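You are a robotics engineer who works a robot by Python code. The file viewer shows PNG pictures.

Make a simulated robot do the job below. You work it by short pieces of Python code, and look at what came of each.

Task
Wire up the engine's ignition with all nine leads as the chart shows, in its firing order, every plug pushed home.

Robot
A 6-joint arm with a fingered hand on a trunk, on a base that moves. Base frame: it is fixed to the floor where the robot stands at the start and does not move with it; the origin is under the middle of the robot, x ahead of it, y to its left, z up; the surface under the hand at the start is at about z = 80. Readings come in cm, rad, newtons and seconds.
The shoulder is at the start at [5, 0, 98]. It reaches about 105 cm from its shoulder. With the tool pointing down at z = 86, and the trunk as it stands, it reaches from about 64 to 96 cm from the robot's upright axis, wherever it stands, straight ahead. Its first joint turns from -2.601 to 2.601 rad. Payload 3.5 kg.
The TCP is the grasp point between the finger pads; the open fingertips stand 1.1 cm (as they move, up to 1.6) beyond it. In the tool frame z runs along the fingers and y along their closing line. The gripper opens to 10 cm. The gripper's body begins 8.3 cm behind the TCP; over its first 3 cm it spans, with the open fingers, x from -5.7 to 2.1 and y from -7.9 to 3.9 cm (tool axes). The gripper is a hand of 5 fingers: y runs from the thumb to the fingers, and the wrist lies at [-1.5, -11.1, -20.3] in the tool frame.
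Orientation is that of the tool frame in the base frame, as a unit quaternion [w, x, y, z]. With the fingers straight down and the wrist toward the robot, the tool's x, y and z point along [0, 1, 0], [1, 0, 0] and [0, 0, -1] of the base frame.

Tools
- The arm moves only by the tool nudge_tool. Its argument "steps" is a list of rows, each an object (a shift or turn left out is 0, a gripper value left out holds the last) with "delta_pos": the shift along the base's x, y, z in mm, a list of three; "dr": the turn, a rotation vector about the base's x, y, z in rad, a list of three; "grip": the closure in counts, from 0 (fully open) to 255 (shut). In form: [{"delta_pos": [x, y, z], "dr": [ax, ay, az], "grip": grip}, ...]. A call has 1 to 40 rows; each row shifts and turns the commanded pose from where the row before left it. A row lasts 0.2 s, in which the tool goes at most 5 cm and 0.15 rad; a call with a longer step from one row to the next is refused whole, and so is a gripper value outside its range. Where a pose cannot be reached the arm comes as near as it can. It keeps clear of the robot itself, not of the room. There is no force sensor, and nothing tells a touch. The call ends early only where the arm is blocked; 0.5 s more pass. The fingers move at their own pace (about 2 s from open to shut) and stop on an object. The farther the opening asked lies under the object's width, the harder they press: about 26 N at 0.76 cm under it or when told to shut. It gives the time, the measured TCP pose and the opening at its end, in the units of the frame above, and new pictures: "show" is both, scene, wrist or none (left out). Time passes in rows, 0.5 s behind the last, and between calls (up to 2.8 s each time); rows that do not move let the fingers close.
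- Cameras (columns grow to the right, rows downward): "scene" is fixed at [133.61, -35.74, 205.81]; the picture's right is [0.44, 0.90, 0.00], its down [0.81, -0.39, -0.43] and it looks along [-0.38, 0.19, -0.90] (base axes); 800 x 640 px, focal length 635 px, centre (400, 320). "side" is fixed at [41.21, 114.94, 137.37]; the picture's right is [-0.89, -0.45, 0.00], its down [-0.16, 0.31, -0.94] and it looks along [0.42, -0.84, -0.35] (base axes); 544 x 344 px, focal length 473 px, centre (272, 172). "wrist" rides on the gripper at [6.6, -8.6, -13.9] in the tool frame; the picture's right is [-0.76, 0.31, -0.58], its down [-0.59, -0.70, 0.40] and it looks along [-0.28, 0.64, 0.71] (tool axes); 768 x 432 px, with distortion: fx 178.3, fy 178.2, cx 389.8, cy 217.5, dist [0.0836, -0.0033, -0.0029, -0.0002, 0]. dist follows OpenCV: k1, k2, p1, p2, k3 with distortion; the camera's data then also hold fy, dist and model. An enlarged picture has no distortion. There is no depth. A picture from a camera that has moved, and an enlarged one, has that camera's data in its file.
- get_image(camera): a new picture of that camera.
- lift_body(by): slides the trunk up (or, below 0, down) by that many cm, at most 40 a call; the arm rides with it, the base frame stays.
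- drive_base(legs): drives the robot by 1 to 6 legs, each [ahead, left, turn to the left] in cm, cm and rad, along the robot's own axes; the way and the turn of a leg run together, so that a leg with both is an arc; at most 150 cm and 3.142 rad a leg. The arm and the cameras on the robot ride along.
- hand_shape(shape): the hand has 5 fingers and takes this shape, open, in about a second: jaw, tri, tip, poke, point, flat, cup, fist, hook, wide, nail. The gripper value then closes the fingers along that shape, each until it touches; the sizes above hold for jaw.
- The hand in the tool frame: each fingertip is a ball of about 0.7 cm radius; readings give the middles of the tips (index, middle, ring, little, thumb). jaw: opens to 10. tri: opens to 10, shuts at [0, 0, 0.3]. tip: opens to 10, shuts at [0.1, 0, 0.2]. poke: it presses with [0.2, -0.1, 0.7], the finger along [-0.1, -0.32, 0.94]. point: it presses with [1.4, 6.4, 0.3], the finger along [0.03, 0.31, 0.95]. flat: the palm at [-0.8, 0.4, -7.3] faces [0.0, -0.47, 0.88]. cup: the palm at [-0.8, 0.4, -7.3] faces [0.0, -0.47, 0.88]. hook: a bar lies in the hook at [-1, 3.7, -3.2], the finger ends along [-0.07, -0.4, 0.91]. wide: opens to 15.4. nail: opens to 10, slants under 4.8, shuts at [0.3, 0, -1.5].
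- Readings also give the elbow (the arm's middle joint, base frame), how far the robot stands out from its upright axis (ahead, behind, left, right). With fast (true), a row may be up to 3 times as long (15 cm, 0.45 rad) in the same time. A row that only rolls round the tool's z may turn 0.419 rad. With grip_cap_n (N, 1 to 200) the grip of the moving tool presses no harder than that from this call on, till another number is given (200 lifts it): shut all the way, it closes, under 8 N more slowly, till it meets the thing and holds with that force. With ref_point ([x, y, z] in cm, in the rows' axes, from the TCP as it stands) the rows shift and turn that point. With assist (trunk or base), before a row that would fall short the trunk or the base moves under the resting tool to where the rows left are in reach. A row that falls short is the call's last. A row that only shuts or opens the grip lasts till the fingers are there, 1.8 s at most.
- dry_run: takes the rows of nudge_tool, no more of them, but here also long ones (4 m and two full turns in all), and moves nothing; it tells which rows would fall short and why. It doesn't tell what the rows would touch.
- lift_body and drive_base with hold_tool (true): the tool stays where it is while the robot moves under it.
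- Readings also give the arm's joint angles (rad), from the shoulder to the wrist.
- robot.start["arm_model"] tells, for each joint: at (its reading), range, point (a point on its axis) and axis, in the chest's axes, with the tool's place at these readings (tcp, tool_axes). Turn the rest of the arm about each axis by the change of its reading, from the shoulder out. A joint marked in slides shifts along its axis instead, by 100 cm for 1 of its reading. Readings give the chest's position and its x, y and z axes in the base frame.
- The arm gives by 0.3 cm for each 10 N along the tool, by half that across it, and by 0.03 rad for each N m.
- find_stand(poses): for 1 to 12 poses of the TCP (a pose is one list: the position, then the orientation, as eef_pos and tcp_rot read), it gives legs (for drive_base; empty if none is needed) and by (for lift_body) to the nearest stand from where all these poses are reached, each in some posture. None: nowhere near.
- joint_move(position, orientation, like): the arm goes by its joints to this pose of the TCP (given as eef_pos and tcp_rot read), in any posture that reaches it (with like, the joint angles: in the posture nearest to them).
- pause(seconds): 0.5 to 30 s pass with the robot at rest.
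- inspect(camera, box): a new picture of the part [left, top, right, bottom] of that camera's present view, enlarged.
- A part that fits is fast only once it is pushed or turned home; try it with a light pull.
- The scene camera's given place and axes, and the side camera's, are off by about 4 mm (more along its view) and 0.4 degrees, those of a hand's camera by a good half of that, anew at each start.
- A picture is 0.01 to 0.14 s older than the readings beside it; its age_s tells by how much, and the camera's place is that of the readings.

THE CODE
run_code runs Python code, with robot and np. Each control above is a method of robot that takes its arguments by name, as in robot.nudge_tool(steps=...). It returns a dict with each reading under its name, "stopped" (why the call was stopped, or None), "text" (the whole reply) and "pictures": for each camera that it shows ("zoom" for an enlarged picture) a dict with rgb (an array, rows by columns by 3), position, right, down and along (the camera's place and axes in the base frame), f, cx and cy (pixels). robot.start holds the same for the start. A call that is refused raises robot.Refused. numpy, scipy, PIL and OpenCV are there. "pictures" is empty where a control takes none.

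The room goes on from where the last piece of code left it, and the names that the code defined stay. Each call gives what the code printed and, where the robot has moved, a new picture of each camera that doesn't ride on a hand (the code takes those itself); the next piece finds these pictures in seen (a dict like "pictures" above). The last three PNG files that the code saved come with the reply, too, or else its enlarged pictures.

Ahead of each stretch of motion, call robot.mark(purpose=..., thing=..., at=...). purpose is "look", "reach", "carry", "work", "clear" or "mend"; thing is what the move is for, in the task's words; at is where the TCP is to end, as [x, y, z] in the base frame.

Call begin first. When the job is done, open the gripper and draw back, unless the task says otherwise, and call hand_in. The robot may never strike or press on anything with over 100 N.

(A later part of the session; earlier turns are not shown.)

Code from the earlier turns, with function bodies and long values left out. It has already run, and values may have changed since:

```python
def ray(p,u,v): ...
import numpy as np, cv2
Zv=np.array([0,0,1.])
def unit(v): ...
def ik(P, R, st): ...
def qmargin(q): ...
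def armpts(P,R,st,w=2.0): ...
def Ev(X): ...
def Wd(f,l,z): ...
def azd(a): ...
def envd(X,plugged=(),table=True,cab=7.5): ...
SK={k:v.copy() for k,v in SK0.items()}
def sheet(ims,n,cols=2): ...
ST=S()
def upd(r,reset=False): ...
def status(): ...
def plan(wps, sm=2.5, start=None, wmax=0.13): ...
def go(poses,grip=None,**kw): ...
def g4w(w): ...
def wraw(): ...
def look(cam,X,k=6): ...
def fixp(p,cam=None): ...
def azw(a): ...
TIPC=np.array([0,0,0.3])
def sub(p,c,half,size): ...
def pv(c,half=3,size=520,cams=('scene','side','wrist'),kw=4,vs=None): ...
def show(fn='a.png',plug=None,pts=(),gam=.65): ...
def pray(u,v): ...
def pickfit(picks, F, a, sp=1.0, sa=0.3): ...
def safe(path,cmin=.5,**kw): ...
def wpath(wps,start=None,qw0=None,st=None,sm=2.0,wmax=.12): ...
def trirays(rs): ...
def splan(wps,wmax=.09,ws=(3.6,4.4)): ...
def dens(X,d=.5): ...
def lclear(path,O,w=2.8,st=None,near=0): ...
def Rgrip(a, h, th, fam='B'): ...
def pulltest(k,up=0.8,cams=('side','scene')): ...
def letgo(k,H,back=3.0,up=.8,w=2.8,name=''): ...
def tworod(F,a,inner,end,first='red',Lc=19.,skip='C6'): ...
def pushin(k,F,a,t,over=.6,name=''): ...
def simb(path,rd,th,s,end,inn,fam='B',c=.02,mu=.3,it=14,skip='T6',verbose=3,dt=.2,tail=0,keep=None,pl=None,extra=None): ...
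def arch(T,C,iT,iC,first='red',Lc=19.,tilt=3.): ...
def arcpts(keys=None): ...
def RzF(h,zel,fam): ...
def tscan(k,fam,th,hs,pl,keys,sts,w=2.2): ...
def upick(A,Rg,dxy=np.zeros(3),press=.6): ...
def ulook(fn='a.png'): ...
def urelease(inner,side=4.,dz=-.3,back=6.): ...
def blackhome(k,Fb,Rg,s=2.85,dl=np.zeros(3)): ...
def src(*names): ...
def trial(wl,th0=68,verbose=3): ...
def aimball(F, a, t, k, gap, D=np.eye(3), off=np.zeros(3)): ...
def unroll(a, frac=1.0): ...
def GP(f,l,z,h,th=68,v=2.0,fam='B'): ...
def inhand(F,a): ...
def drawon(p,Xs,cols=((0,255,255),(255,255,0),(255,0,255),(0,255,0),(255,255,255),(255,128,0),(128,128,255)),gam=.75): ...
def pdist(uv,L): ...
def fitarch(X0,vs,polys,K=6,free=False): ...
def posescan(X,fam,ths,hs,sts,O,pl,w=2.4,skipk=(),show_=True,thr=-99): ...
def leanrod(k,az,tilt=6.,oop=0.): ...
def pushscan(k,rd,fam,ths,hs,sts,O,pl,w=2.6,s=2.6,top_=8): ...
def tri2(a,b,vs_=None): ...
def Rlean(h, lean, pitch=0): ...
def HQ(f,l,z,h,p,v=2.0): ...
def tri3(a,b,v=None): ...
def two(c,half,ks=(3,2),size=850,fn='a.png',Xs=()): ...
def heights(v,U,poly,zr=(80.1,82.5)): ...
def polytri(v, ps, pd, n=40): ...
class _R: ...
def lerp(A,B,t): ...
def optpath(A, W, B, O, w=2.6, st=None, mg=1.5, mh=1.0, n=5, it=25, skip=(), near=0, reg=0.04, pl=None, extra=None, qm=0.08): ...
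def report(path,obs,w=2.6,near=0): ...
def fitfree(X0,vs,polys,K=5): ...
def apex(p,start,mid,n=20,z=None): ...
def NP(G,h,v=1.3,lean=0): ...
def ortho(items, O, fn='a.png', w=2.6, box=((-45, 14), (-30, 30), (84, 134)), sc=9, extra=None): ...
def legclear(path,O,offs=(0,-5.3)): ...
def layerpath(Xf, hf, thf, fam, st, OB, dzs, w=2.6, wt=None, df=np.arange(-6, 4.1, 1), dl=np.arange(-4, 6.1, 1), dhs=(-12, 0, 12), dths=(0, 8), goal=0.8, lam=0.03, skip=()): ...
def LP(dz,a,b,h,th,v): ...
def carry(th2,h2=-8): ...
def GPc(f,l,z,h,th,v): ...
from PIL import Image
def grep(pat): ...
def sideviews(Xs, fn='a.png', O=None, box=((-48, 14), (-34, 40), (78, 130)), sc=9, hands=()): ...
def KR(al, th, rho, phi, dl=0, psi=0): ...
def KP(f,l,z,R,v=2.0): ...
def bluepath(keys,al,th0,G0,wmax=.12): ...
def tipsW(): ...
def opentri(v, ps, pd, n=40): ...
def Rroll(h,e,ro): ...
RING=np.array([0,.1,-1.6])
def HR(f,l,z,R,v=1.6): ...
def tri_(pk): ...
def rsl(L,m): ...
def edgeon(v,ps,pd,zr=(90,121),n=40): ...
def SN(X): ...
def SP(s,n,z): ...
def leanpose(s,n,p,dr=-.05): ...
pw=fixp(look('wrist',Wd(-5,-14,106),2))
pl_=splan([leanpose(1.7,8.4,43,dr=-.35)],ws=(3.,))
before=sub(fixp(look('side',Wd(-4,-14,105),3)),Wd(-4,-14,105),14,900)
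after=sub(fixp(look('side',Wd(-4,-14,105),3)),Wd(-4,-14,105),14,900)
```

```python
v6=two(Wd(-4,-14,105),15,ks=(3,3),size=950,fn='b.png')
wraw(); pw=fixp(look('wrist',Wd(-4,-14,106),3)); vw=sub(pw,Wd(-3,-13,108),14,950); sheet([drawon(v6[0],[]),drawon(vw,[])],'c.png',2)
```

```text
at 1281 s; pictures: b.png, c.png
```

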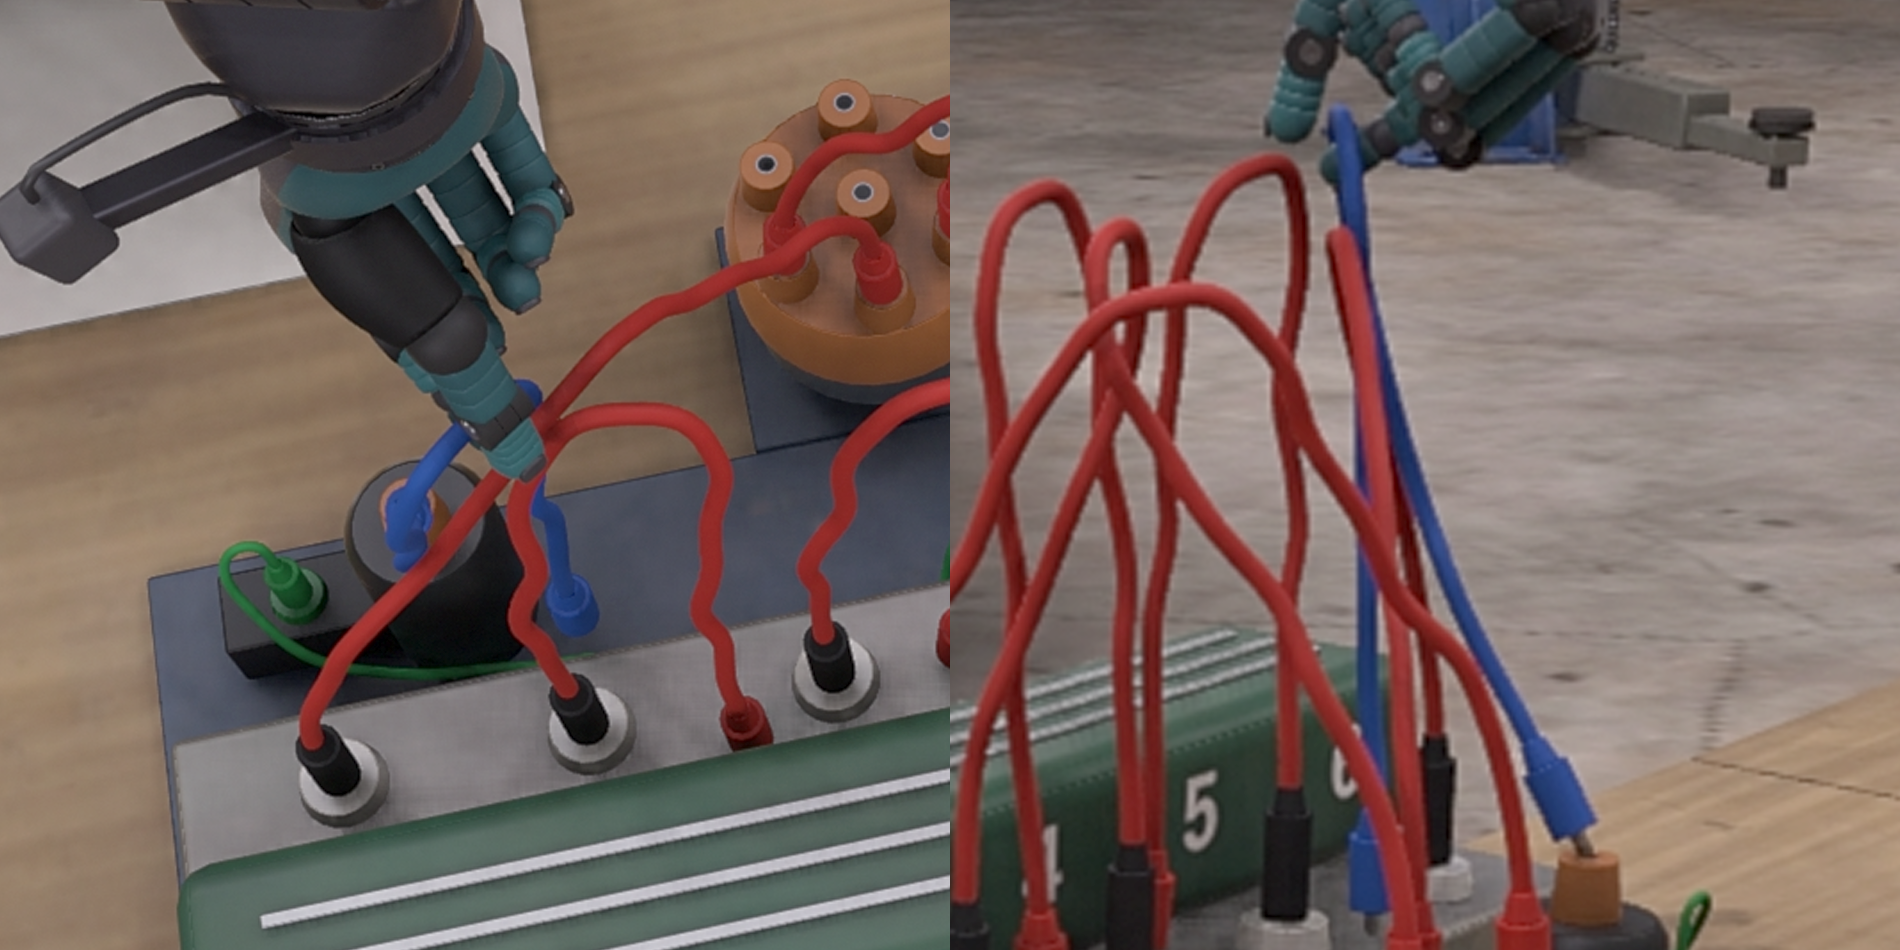

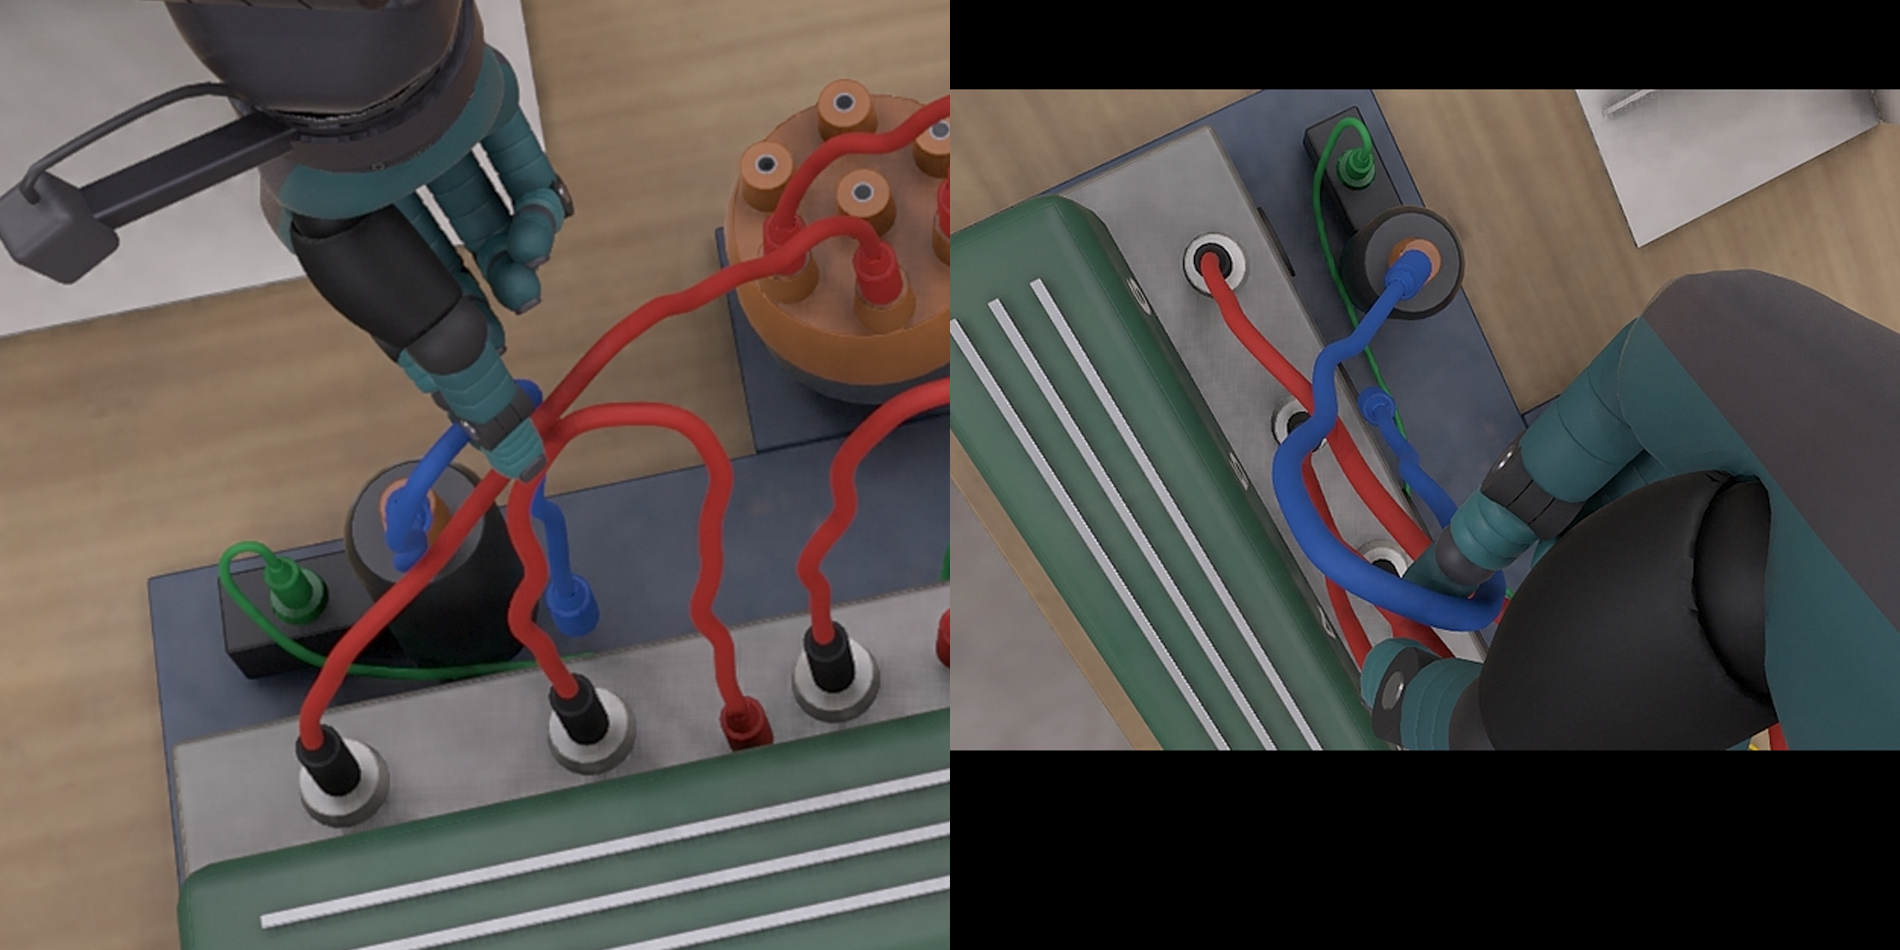

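```python
vws=[vw,v6[1]]
def W_(L): return [(u-950,v) for u,v in L]
l1=opentri(vws,W_([(1395,292),(1365,335),(1335,355),(1323,385),(1322,420),(1295,450),(1287,495),(1305,545),(1345,580),(1400,602)]),[(1550,780),(1535,745),(1480,650),(1440,560),(1408,470),(1385,380),(1362,290),(1345,200),(1335,130),(1336,108)])
l2=opentri(vws,W_([(1450,520),(1432,487),(1410,468),(1402,440),(1385,418)]),[(1358,230),(1362,330),(1364,450),(1368,600),(1372,750),(1368,850)])
r6=opentri(vws,W_([(1222,300),(1260,345),(1310,395),(1350,460),(1390,520),(1425,555)]),[(1437,760),(1436,700),(1425,600),(1405,500),(1380,400),(1355,310),(1338,235)])
for n_,X in (('l1',l1),('l2',l2),('r6',r6)): print(n_,SN(X)[::2].round(1).tolist())
print('free plug',SN(trirays([ray(v6[0],575,618),ray(v6[1],1368-950,905),ray(vw,1378-950,403)])[0]).round(1),'idx',SN(tipsW()[0]).round(1),'ring',SN(ST.Pc+ST.Rc@RING).round(1))
print('left shoulder',SN(trirays([ray(v6[0],527,390),ray(v6[1],1345-950,140),ray(vw,1490-950,605)])[0]).round(1))
```

```text
miss [0.01 0.1 ]
miss [0.01 0.07]
miss [0.01 0.06]
l1 [[-0.8, 2.3, 4.1], [-1.0, 3.4, 5.7], [-1.3, 4.4, 7.4], [-1.8, 5.3, 9.1], [-2.1, 6.1, 10.9], [-2.2, 6.7, 12.8], [-2.0, 7.3, 14.7], [-2.2, 7.9, 16.6], [-2.4, 8.5, 18.5], [-2.4, 8.9, 20.5], [-1.8, 9.2, 22.4], [-0.2, 9.2, 23.3]]
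l2 [[2.6, 8.0, 16.0], [2.7, 7.8, 14.0], [2.5, 7.7, 12.0], [2.1, 7.6, 10.1], [2.3, 7.4, 8.2], [2.4, 7.3, 6.2], [2.4, 7.1, 4.2], [2.4, 7.1, 2.2]]
r6 [[-6.2, 6.2, 8.6], [-5.1, 6.5, 10.2], [-3.8, 6.9, 11.7], [-2.4, 7.2, 13.1], [-1.5, 7.6, 14.8], [-0.5, 8.1, 16.5], [0.5, 8.5, 18.2]]
free plug [[ 1.9  6.8 -1.4]] idx [[ 1.6  8.9 22.4]] ring [[ 1.7  8.4 24.3]]
left shoulder [[ 2.5  8.8 22.8]]
at 1281 s; pictures: none, as the robot has not moved
```

```python
before=sub(fixp(look('side',Wd(-4,-14,105),3)),Wd(-4,-14,105),14,900)
go(plan([(ST.Pc-azd(121)*1.0+azd(31)*.15-Zv*1.05,None,.25)],sm=2)); upd(robot.pause(seconds=2))
after=sub(fixp(look('side',Wd(-4,-14,105),3)),Wd(-4,-14,105),14,900)
sheet([drawon(before,[]),drawon(after,[])],'b.png',2); pv(ST.P+Zv*.3,4.2,size=620,kw=4); show('a.png',gam=.6)
```

```text
t 1282.8 P [ 95.57 -37.58 114.64] E [ -0.346 -12.568 114.64 ] err [ 0.096 -0.124 -0.018] rerr [-0.004  0.001 -0.001] w 0.53 stopped None
   q [ 0.534  1.773  0.     0.314  0.07  -1.696  2.382] stand [-84.609  10.902 120.97 ] -0.035 idx [0.05 1.05 0.17] thb [ 0.   -1.15  0.32]
at 1285 s; pictures: scene, side, b.png, a.png
```

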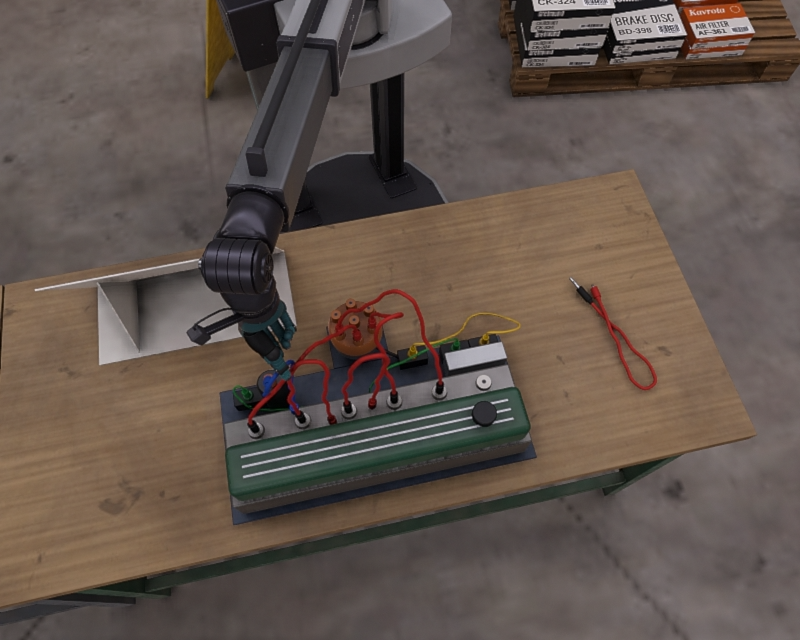

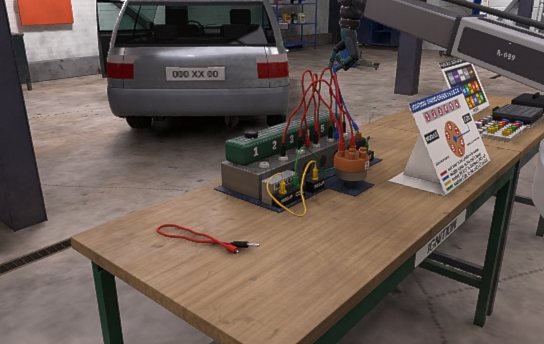

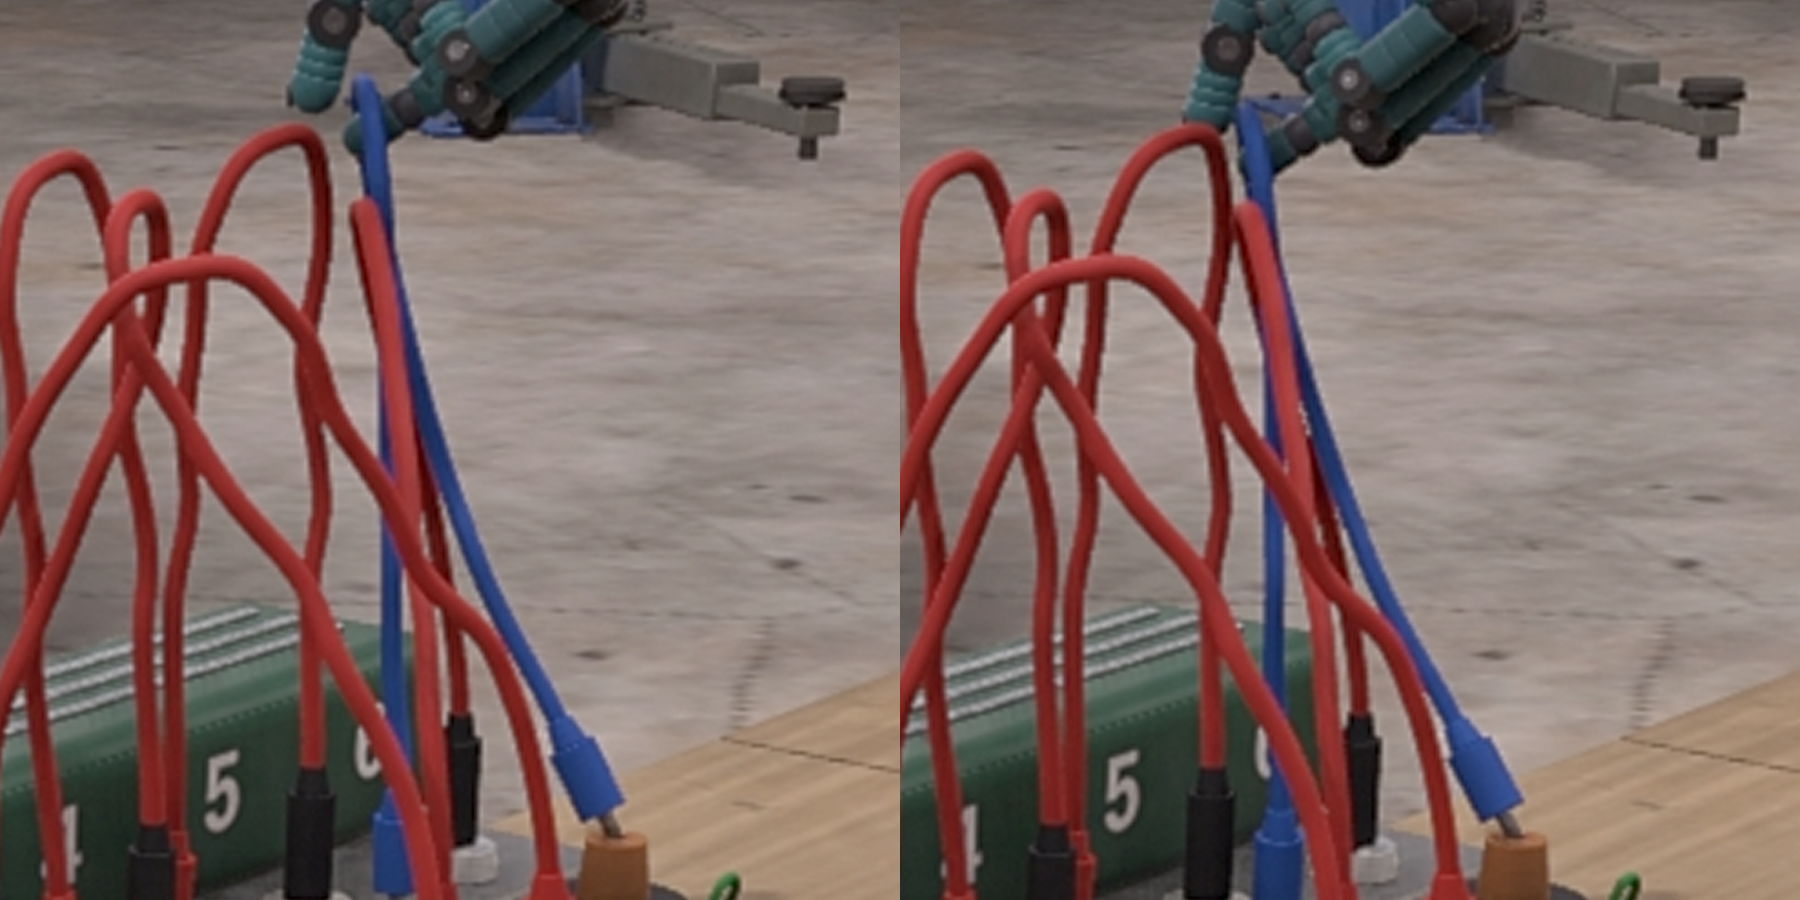

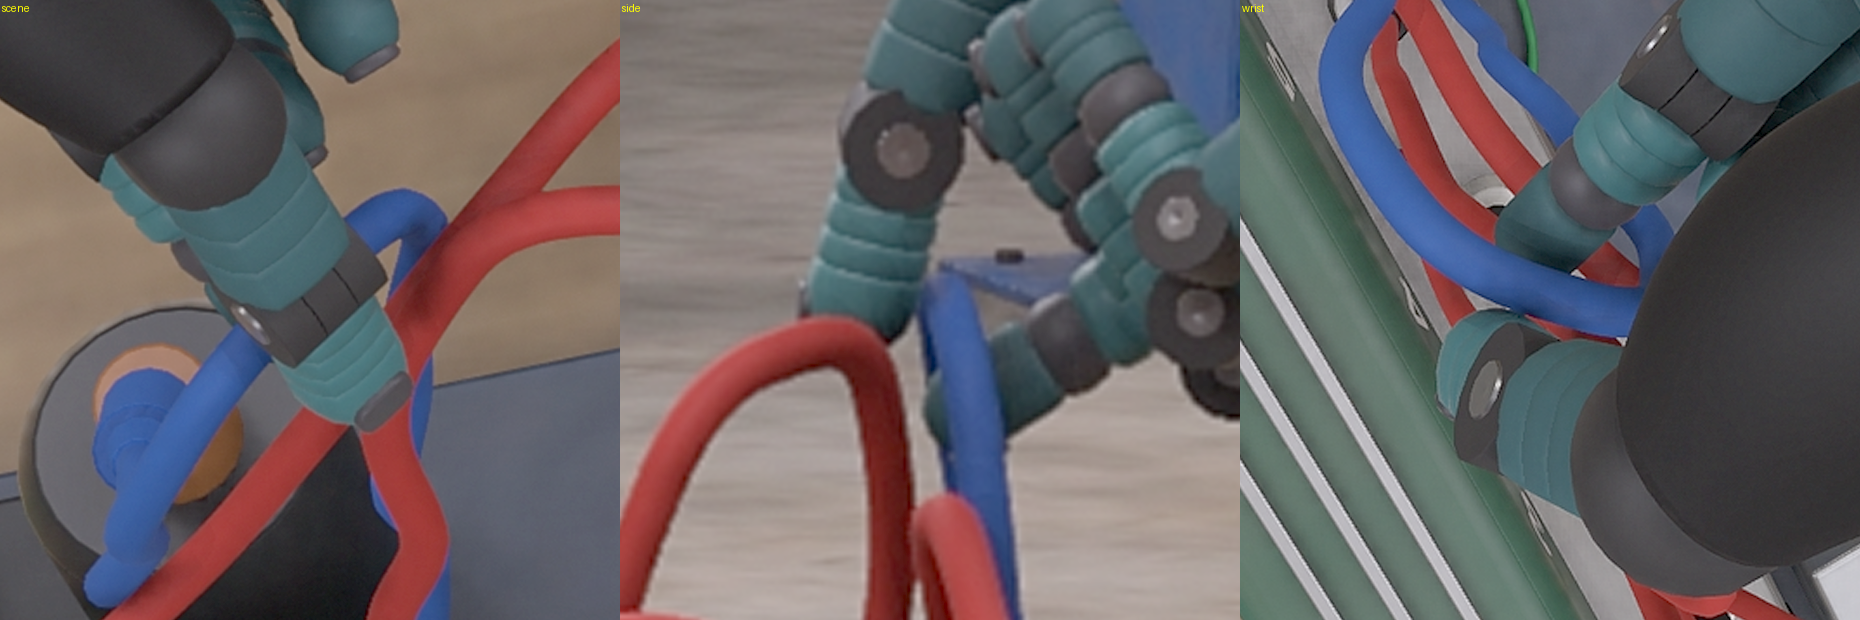

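```python
pv(Wd(-3,-13.5,90.5),4,size=620,kw=6); show('a.png',gam=.6,pts=[Wd(-2.9,l,88.8) for l in np.arange(-17,-9,1.)])
```

```text
at 1285 s; pictures: a.png
```

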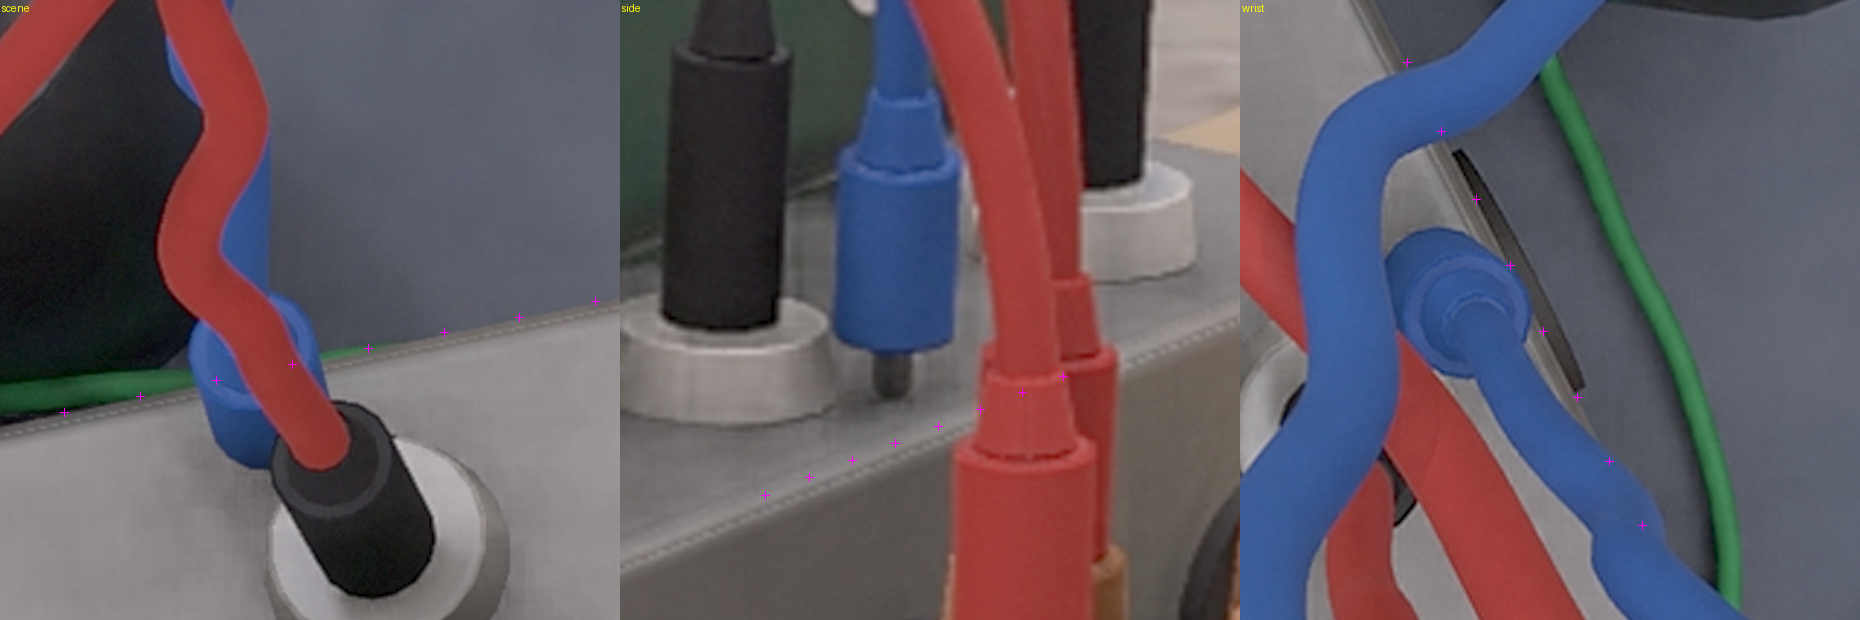

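```python
Y,e=tri_([(266,410),(895,336),(1447,287)]); print(Ev(Y).round(2),e,SN(Y).round(2))
Y2,e=tri_([(249,352),(900,162),(1467,313)]); print(Ev(Y2).round(2),e)
o,d=pray(893,399); t=((Y-o)@unit(d*[1,1,0]))/np.linalg.norm(d[:2]); print('tip',Ev(o+d*t).round(2))
o,d=pray(727,424); Yc=SK['C5']-unit(d*[1,1,0])*1.5; t=((Yc-o)@unit(d*[1,1,0]))/np.linalg.norm(d[:2]); print('block top at C5 foot',Ev(o+d*t).round(2))
```

```text
[[ -2.   -14.29  89.79]] [0.04, 0.02, 0.03] [[-0.19  7.45 -2.72]]
[[ -2.01 -14.18  92.15]] [0.04, 0.01, 0.04]
tip [[ -2.01 -14.29  88.92]]
block top at C5 foot [[ -0.96 -12.01  88.9 ]]
at 1285 s; pictures: none, as the robot has not moved
```

```python
before=after
go([(ST.Pc,ST.Rc)]*3,grip=g4w(1.9)); upd(robot.pause(seconds=2))
after=sub(fixp(look('side',Wd(-4,-14,105),3)),Wd(-4,-14,105),14,900)
sheet([drawon(before,[]),drawon(after,[])],'b.png',2); pv(ST.P+Zv*.3,4.2,size=620,kw=4); show('a.png',gam=.6)
```

```text
t 1286.0 P [ 95.57 -37.56 114.64] E [ -0.35  -12.549 114.64 ] err [ 0.096 -0.104 -0.018] rerr [-0.004  0.001 -0.001] w 1.61 stopped None
   q [ 0.534  1.773  0.     0.314  0.07  -1.696  2.382] stand [-84.612  10.912 120.97 ] -0.035 idx [0.01 1.59 0.3 ] thb [-0.03 -1.65  0.24]
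at 1288 s; pictures: scene, side, b.png, a.png
```

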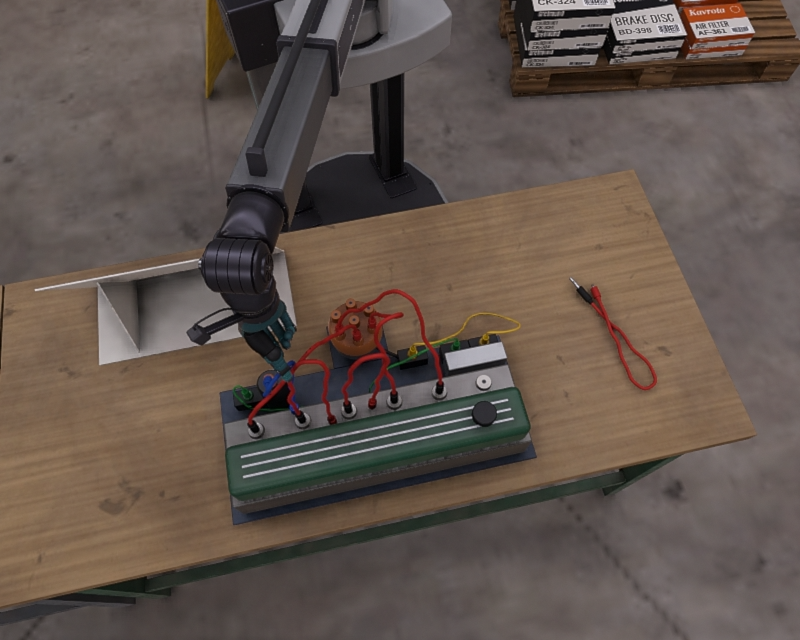

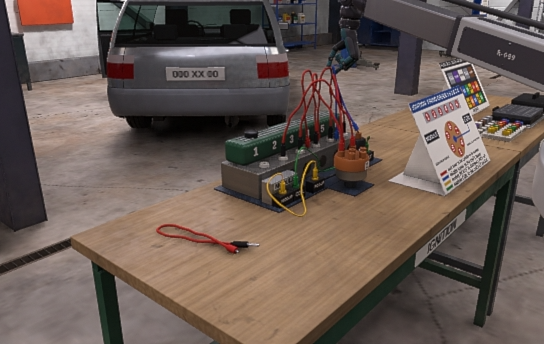

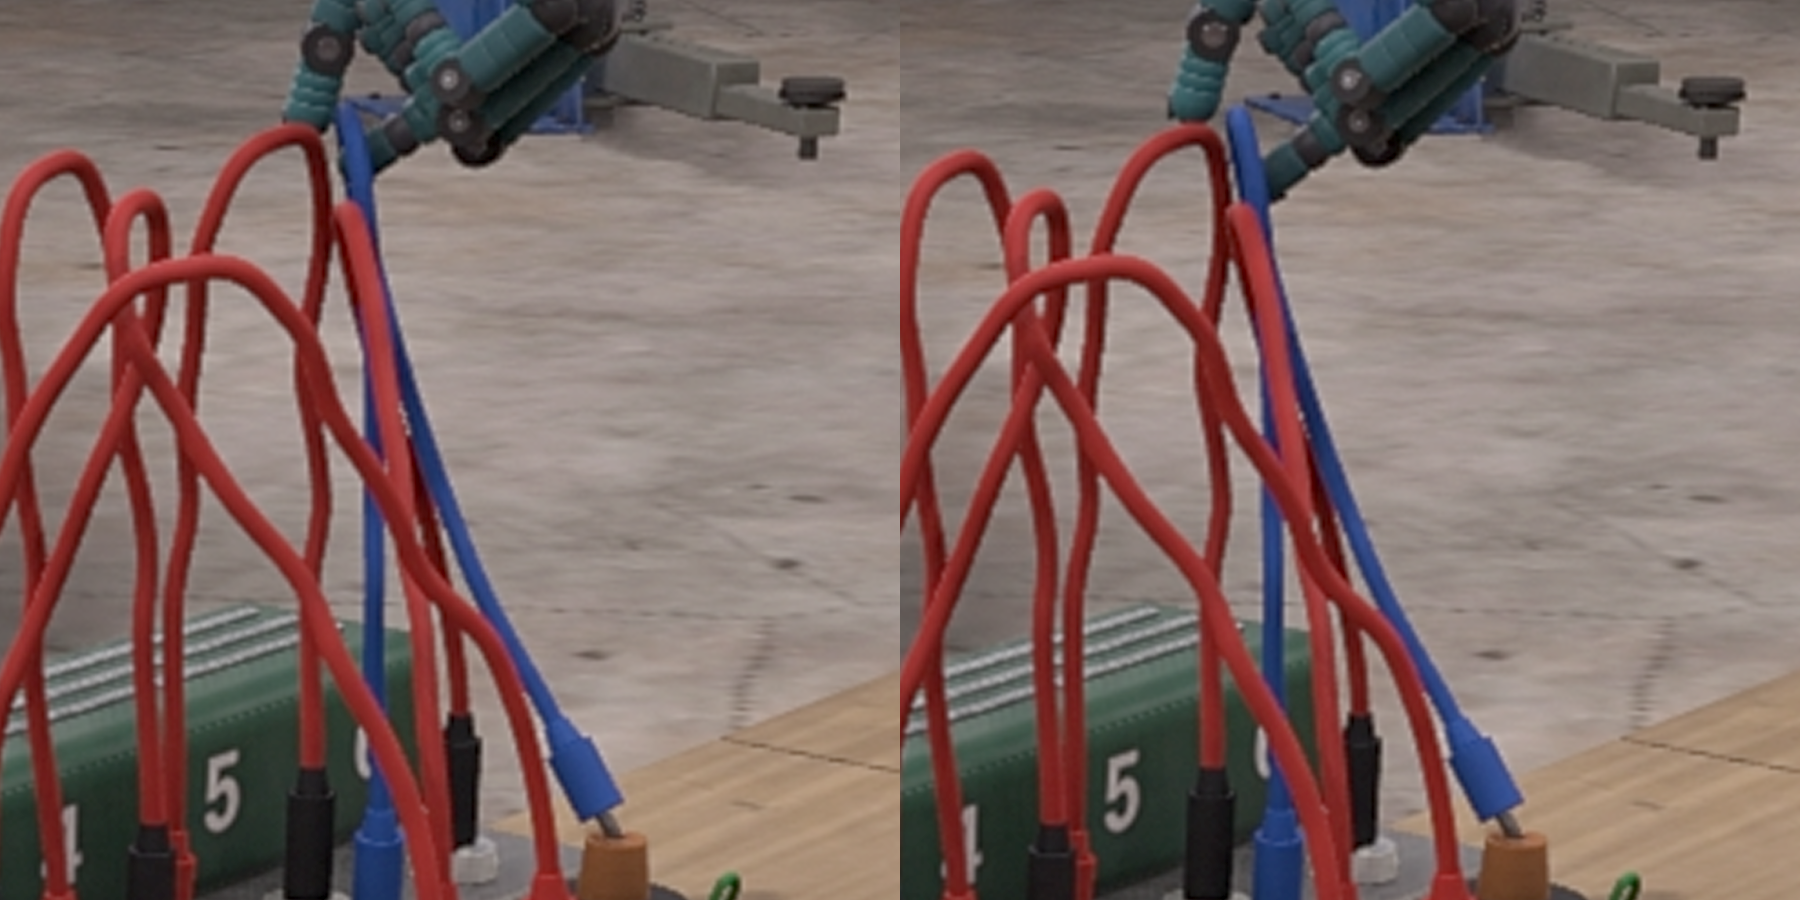

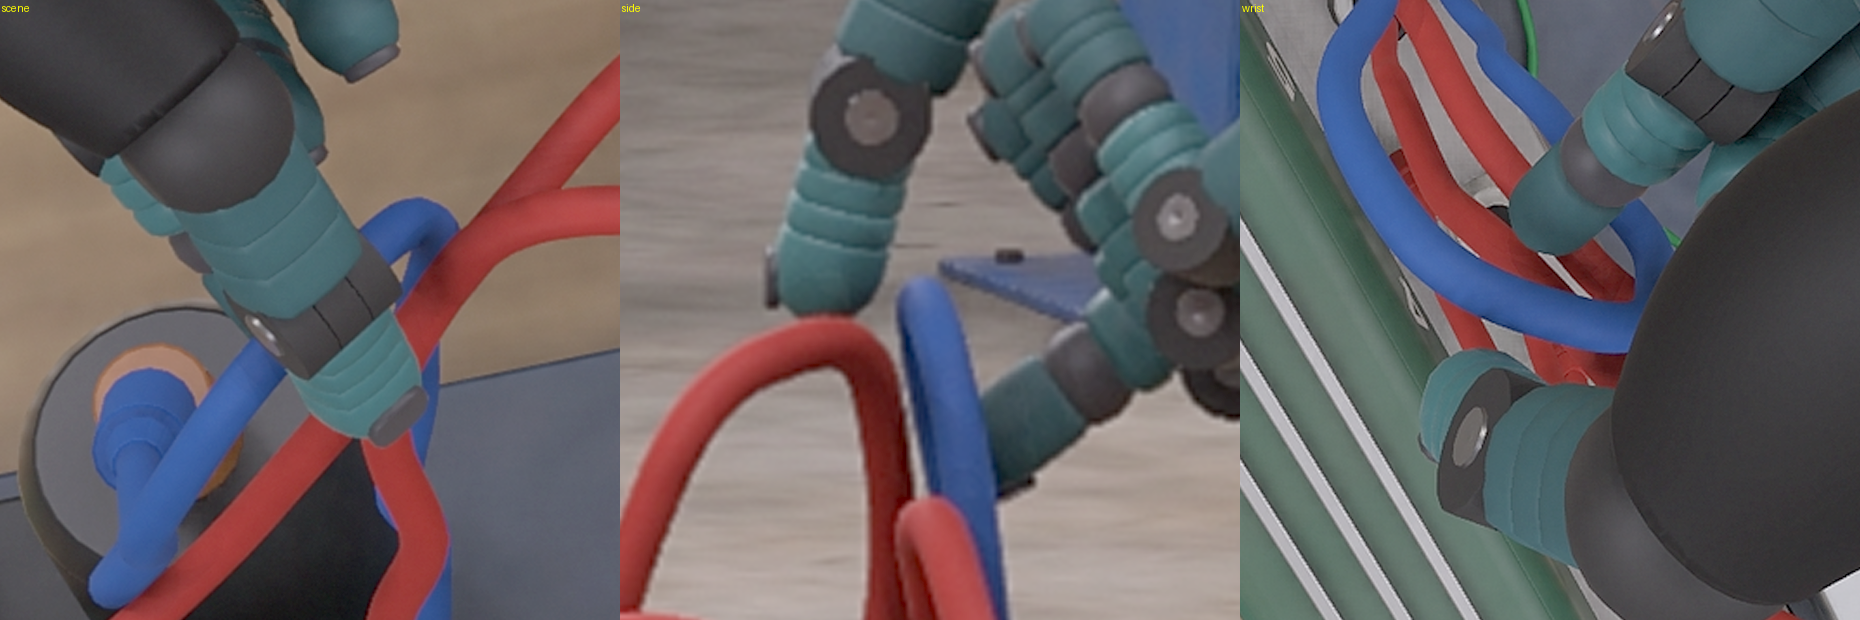

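```python
pv(SK['CT']+Zv*1.8+azd(20)*1,2.8,size=600,kw=6); show('a.png',gam=.55,pts=[SK['CT']])
v6=two(Wd(-4,-14,105),15,ks=(3,3),size=950,fn=None) if False else [sub(fixp(look(cn,Wd(-4,-14,105),3)),Wd(-4,-14,105),15,950) for cn in ('scene','side')]
wraw(); pw=fixp(look('wrist',Wd(-4,-14,106),3)); vw=sub(pw,Wd(-3,-13,108),14,950); sheet([drawon(vw,[]),drawon(v6[1],[])],'c.png',2)
```

```text
at 1288 s; pictures: a.png, c.png
```

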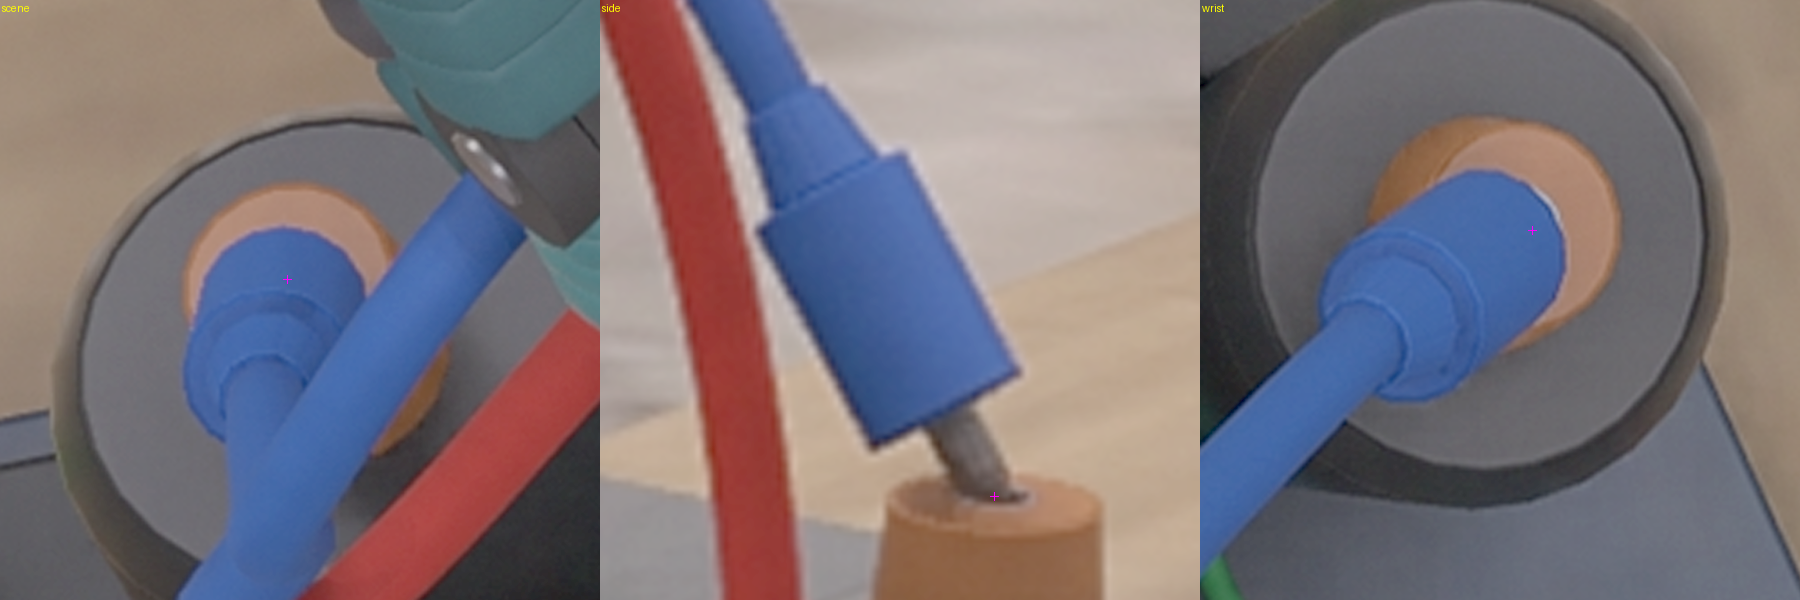

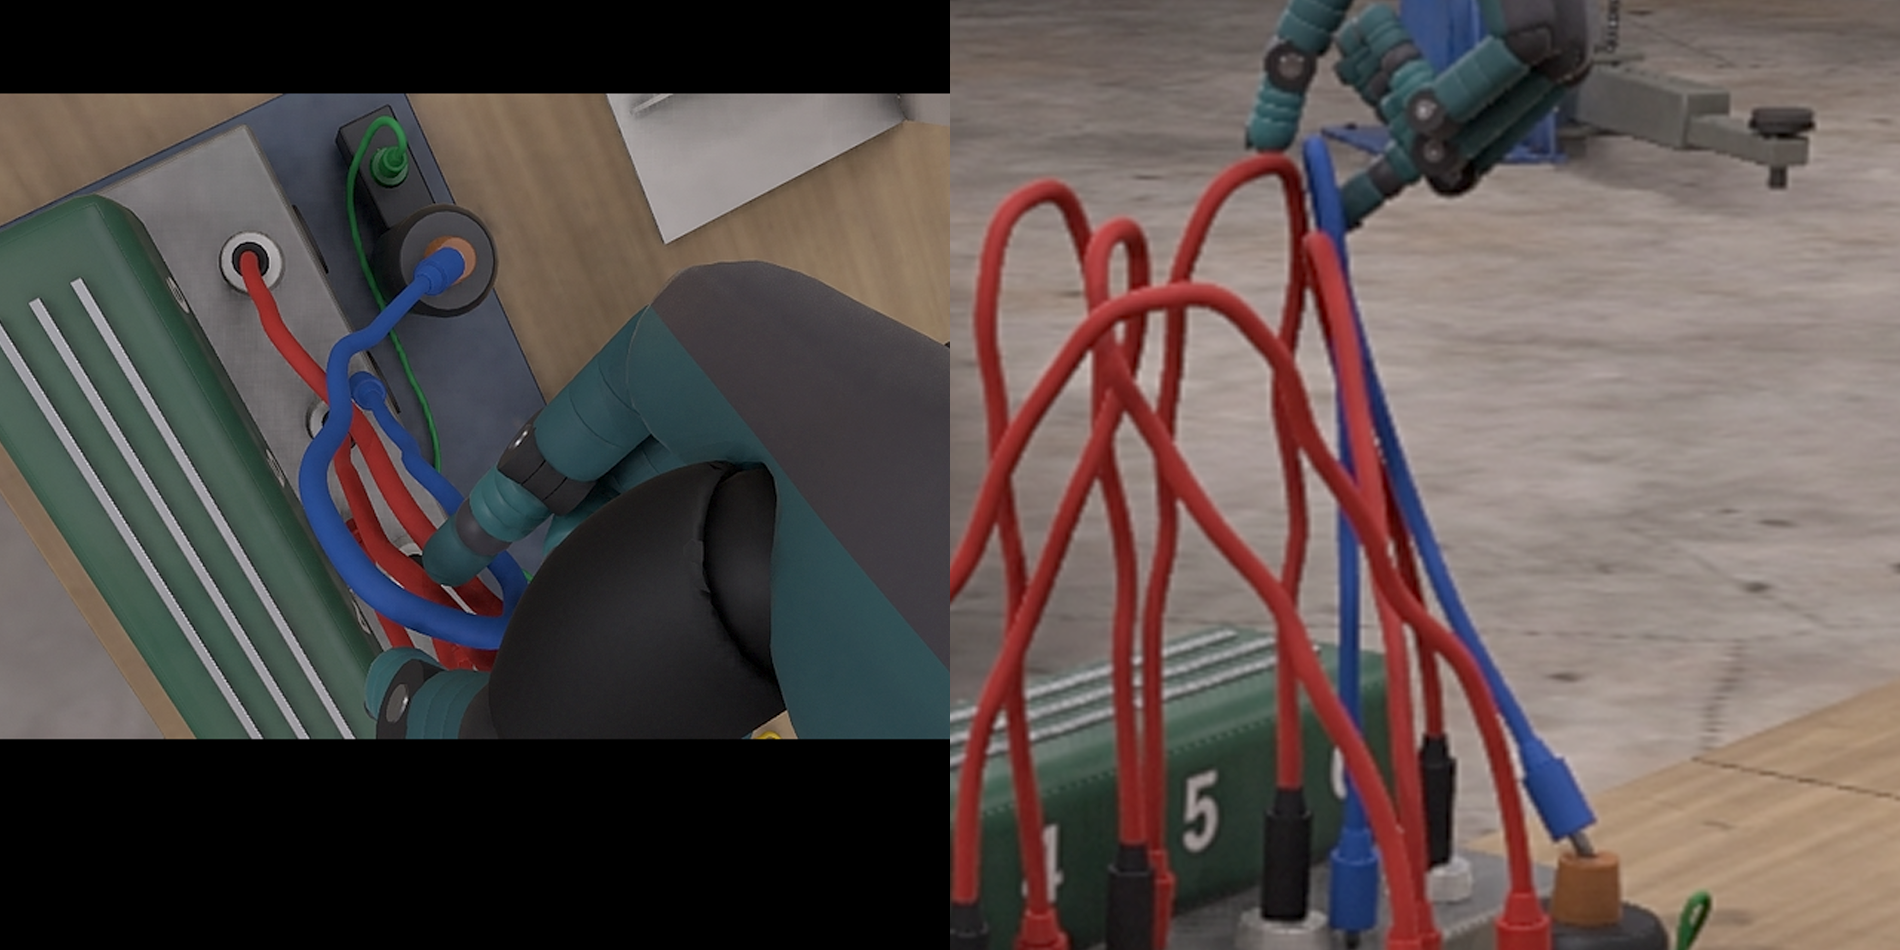

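```python
Fc,ac=pickfit([(0,283,308),(0,946,409),(0,1483,252),(-2.35,266,372),(-2.35,833,192),(-2.35,1402,315),(.7,982,473)],SK['CT']+Zv*.85,-Zv-azd(20)*.5)
Bc=Fc+ac*.7; print('F',SN(Fc).round(2),'ball',SN(Bc).round(2),'tilt',np.degrees(np.arccos(-ac[2])).round(1),'toward',round(azw(-ac)+13.7))
vws=[vw,v6[1]]
l1=opentri(vws,[(425,283),(385,322),(345,348),(338,395),(333,440),(312,470),(315,520),(350,580),(400,613),(450,630)],[(1550,780),(1535,745),(1480,650),(1436,560),(1402,470),(1375,380),(1350,300),(1328,230),(1315,170),(1315,140)])
l2=opentri(vws,[(455,505),(420,470),(408,445),(380,410)],[(1338,260),(1345,380),(1348,500),(1350,650),(1353,800),(1353,860)])
r6=opentri(vws,[(258,300),(280,340),(320,385),(362,440),(395,500),(430,540)],[(1437,760),(1436,700),(1422,600),(1398,500),(1370,400),(1340,310),(1318,240)])
for n_,X in (('l1',l1),('l2',l2),('r6',r6)): print(n_,SN(X)[::3].round(1).tolist())
def SPs(L): return np.array([SP(*x) for x in L])
A6d=dens(np.vstack([SK['C6']+Zv*4.5,r6,SPs([(3,9.7,20.3),(5,9.6,20.6),(7,9.0,18.7),(9.5,8.2,15.5),(13,7,12),(16,6,9),(17.6,5.2,3.8)])]))
Bl=dens(np.vstack([l1,SPs([(2.3,9.6,21.5)]),l2,SP(-.2,7.45,-3.6)]))
OO=np.vstack([A6d,Bl,arcpts(['2','3','5','4'])])
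def envc(P,R,w=2.6,skip=('sCT',),st=None):
    X,r,n=armpts(P,R,st or ST.st,w); D=envd(X,ST.plugged,True,cab=3.4); return min((round(float((d-r).min()),1),k,str(n[(d-r).argmin()])) for k,d in D.items() if k not in skip)
Gc=Fc-ac*1.55
for h in (20,35,50,65,80,95):
    for th in (45,55,65):
        R=Rgrip(ac,h,th); P=Gc-R@TIPC; q=ik(P,R,ST.st)[0]
        Ru=RzF(h,max(th,60),'B'); Pu=SK['CT']+Zv*1.5-Ru@TIPC
        print(h,th,'zel %.0f'%-np.degrees(np.arcsin(R[2,2])),'qm %.2f'%qmargin(q),envc(P,R),lclear([(P,R)],OO,2.6,near=3.5),'| up',envc(Pu,Ru))
```

```text
resid [0.07, 0.01, 0.09, 0.04, 0.05, 0.04, 0.04]
F [[-0.33  0.49  0.71]] ball [[-0.14  0.14  0.14]] tilt 35.0 toward 3
miss [0.02 0.17]
miss [0.   0.07]
miss [0.01 0.06]
l1 [[-1.3, 2.3, 4.0], [-2.0, 4.0, 6.4], [-2.8, 5.4, 8.9], [-3.2, 6.6, 11.6], [-3.0, 7.6, 14.4], [-2.9, 8.6, 17.3], [-2.8, 9.6, 20.1], [-1.4, 10.0, 22.5]]
l2 [[1.6, 8.4, 14.7], [0.9, 8.3, 11.9], [0.9, 8.1, 8.9], [0.5, 7.9, 5.9]]
r6 [[-6.5, 6.5, 8.8], [-5.1, 7.1, 11.3], [-3.1, 7.7, 13.6], [-1.4, 8.4, 15.9], [0.3, 9.1, 18.2]]
20 45 zel 75 qm 0.57 (2.9, 'coil', 'idx') (1.2, 'cam', 0, [-3.3, -8.3, 112.5]) | up (1.9, 'chart', 'boom')
20 55 zel 80 qm 0.43 (2.9, 'coil', 'idx') (-1.3, 'cam', 0, [-2.8, -8.8, 113.1]) | up (1.9, 'chart', 'boom')
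20 65 zel 77 qm 0.28 (2.9, 'coil', 'idx') (-0.3, 'cam', 0, [0.6, -6.7, 110.9]) | up (2.6, 'coil', 'thb')
35 45 zel 67 qm 0.50 (2.7, 'coil', 'idx') (2.2, 'idx', 0, [-4.9, -17.7, 97.7]) | up (1.1, 'chart', 'boom')
35 55 zel 72 qm 0.39 (2.6, 'coil', 'idx') (0.6, 'cam', 0, [-1.7, -11.5, 111.4]) | up (1.1, 'chart', 'boom')
35 65 zel 71 qm 0.28 (2.6, 'coil', 'idx') (-1.4, 'cam', 0, [-2.2, -9.6, 112.9]) | up (2.1, 'chart', 'boom')
50 45 zel 59 qm 0.37 (2.5, 'coil', 'idx') (2.3, 'idx', 0, [-4.9, -17.7, 97.7]) | up (0.3, 'chart', 'boom')
50 55 zel 64 qm 0.29 (2.4, 'coil', 'idx') (1.9, 'idx', 0, [-4.9, -17.7, 97.7]) | up (0.3, 'chart', 'boom')
50 65 zel 65 qm 0.22 (2.4, 'coil', 'idx') (-0.1, 'cam', 0, [-1.7, -11.5, 111.4]) | up (1.9, 'chart', 'boom')
65 45 zel 50 qm 0.19 (2.3, 'coil', 'idx') (2.3, 'idx', 0, [-4.9, -17.7, 97.7]) | up (0.7, 'chart', 'boom')
65 55 zel 56 qm 0.15 (2.3, 'coil', 'idx') (1.3, 'plm', 0, [0.3, -20.6, 99.7]) | up (0.7, 'chart', 'boom')
65 65 zel 59 qm 0.11 (2.3, 'coil', 'idx') (-0.0, 'plm', 0, [0.3, -20.5, 100.2]) | up (1.8, 'chart', 'boom')
80 45 zel 42 qm -0.03 (2.0, 'pC6', 'mid') (1.4, 'plm', 0, [0.2, -21.0, 98.3]) | up (1.0, 'chart', 'boom')
80 55 zel 48 qm -0.03 (1.8, 'pC6', 'mid') (0.2, 'plm', 0, [0.3, -20.7, 99.2]) | up (1.0, 'chart', 'boom')
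80 65 zel 53 qm -0.03 (1.6, 'pC6', 'mid') (-0.9, 'plm', 0, [0.3, -20.6, 99.7]) | up (1.9, 'chart', 'boom')
95 45 zel 34 qm -0.26 (0.9, 'pC6', 'mid') (0.1, 'plm', 0, [0.2, -21.1, 97.8]) | up (1.0, 'chart', 'boom')
95 55 zel 41 qm -0.23 (0.7, 'pC6', 'mid') (-1.0, 'plm', 0, [0.2, -20.8, 98.7]) | up (1.0, 'chart', 'boom')
95 65 zel 47 qm -0.19 (1.1, 'pC6', 'mid') (-1.4, 'plm', 0, [0.3, -20.6, 99.7]) | up (1.8, 'chart', 'boom')
at 1288 s; pictures: none, as the robot has not moved
```

```python
Rg=Rgrip(ac,58,57); TG=np.array([0.02,0,.3]); Pg=Fc-ac*1.55-Rg@TG
Ppre=Pg-Rg[:,2]*3.2
qn=min(ik(ST.Pc,ST.Rc,ST.st),key=lambda x:np.abs(x-ST.q)[4:].sum())[4:]; qg=ik(Ppre,Rg,ST.st)[0][4:]; print(qn.round(2),qg.round(2))
P1=ST.Pc-azd(28)*2.2+Zv*1.7; P2=ST.Pc-azd(28)*9+Zv*.5
pa=wpath([(P1,qn,.9),(P2,qn+(qg-qn)*.12,1.8),(Wd(-13.5,-19.5,105),qn+(qg-qn)*.7,2.0),(Ppre,qg,1.4)],wmax=.125)
print(safe(pa,.8,w=2.7,table=True),lclear(pa[:2],OO,1.7),lclear(pa[2:],OO,2.7))
print(envc(Pg,Rg),lclear([(Pg,Rg)],OO,2.7,near=3.5),ik(Pg,Rg,ST.st)[0].round(2))
```

```text
[ 0.07 -1.7   2.38] [ 0.12 -1.37  0.28]
rows 26 clear (1.64, 'pC6', 'idx', 25) qmargin (np.float64(0.099), 0, array([ 0.54,  1.78,  0.  ,  0.31,  0.07, -1.7 ,  2.38])) jump 0.13 qend [ 0.67  1.56  0.    0.3   0.12 -1.37  0.28]
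   self 4.93
True (0.2, 'thb', 0, [-0.1, -12.8, 114.9]) (0.9, 'thb', 0, [0.2, -13.1, 115.1])
(2.3, 'coil', 'idx') (1.5, 'plm', 0, [0.3, -20.5, 100.2]) [ 0.66  1.52  0.    0.29  0.12 -1.33  0.28]
at 1288 s; pictures: scene, side
```

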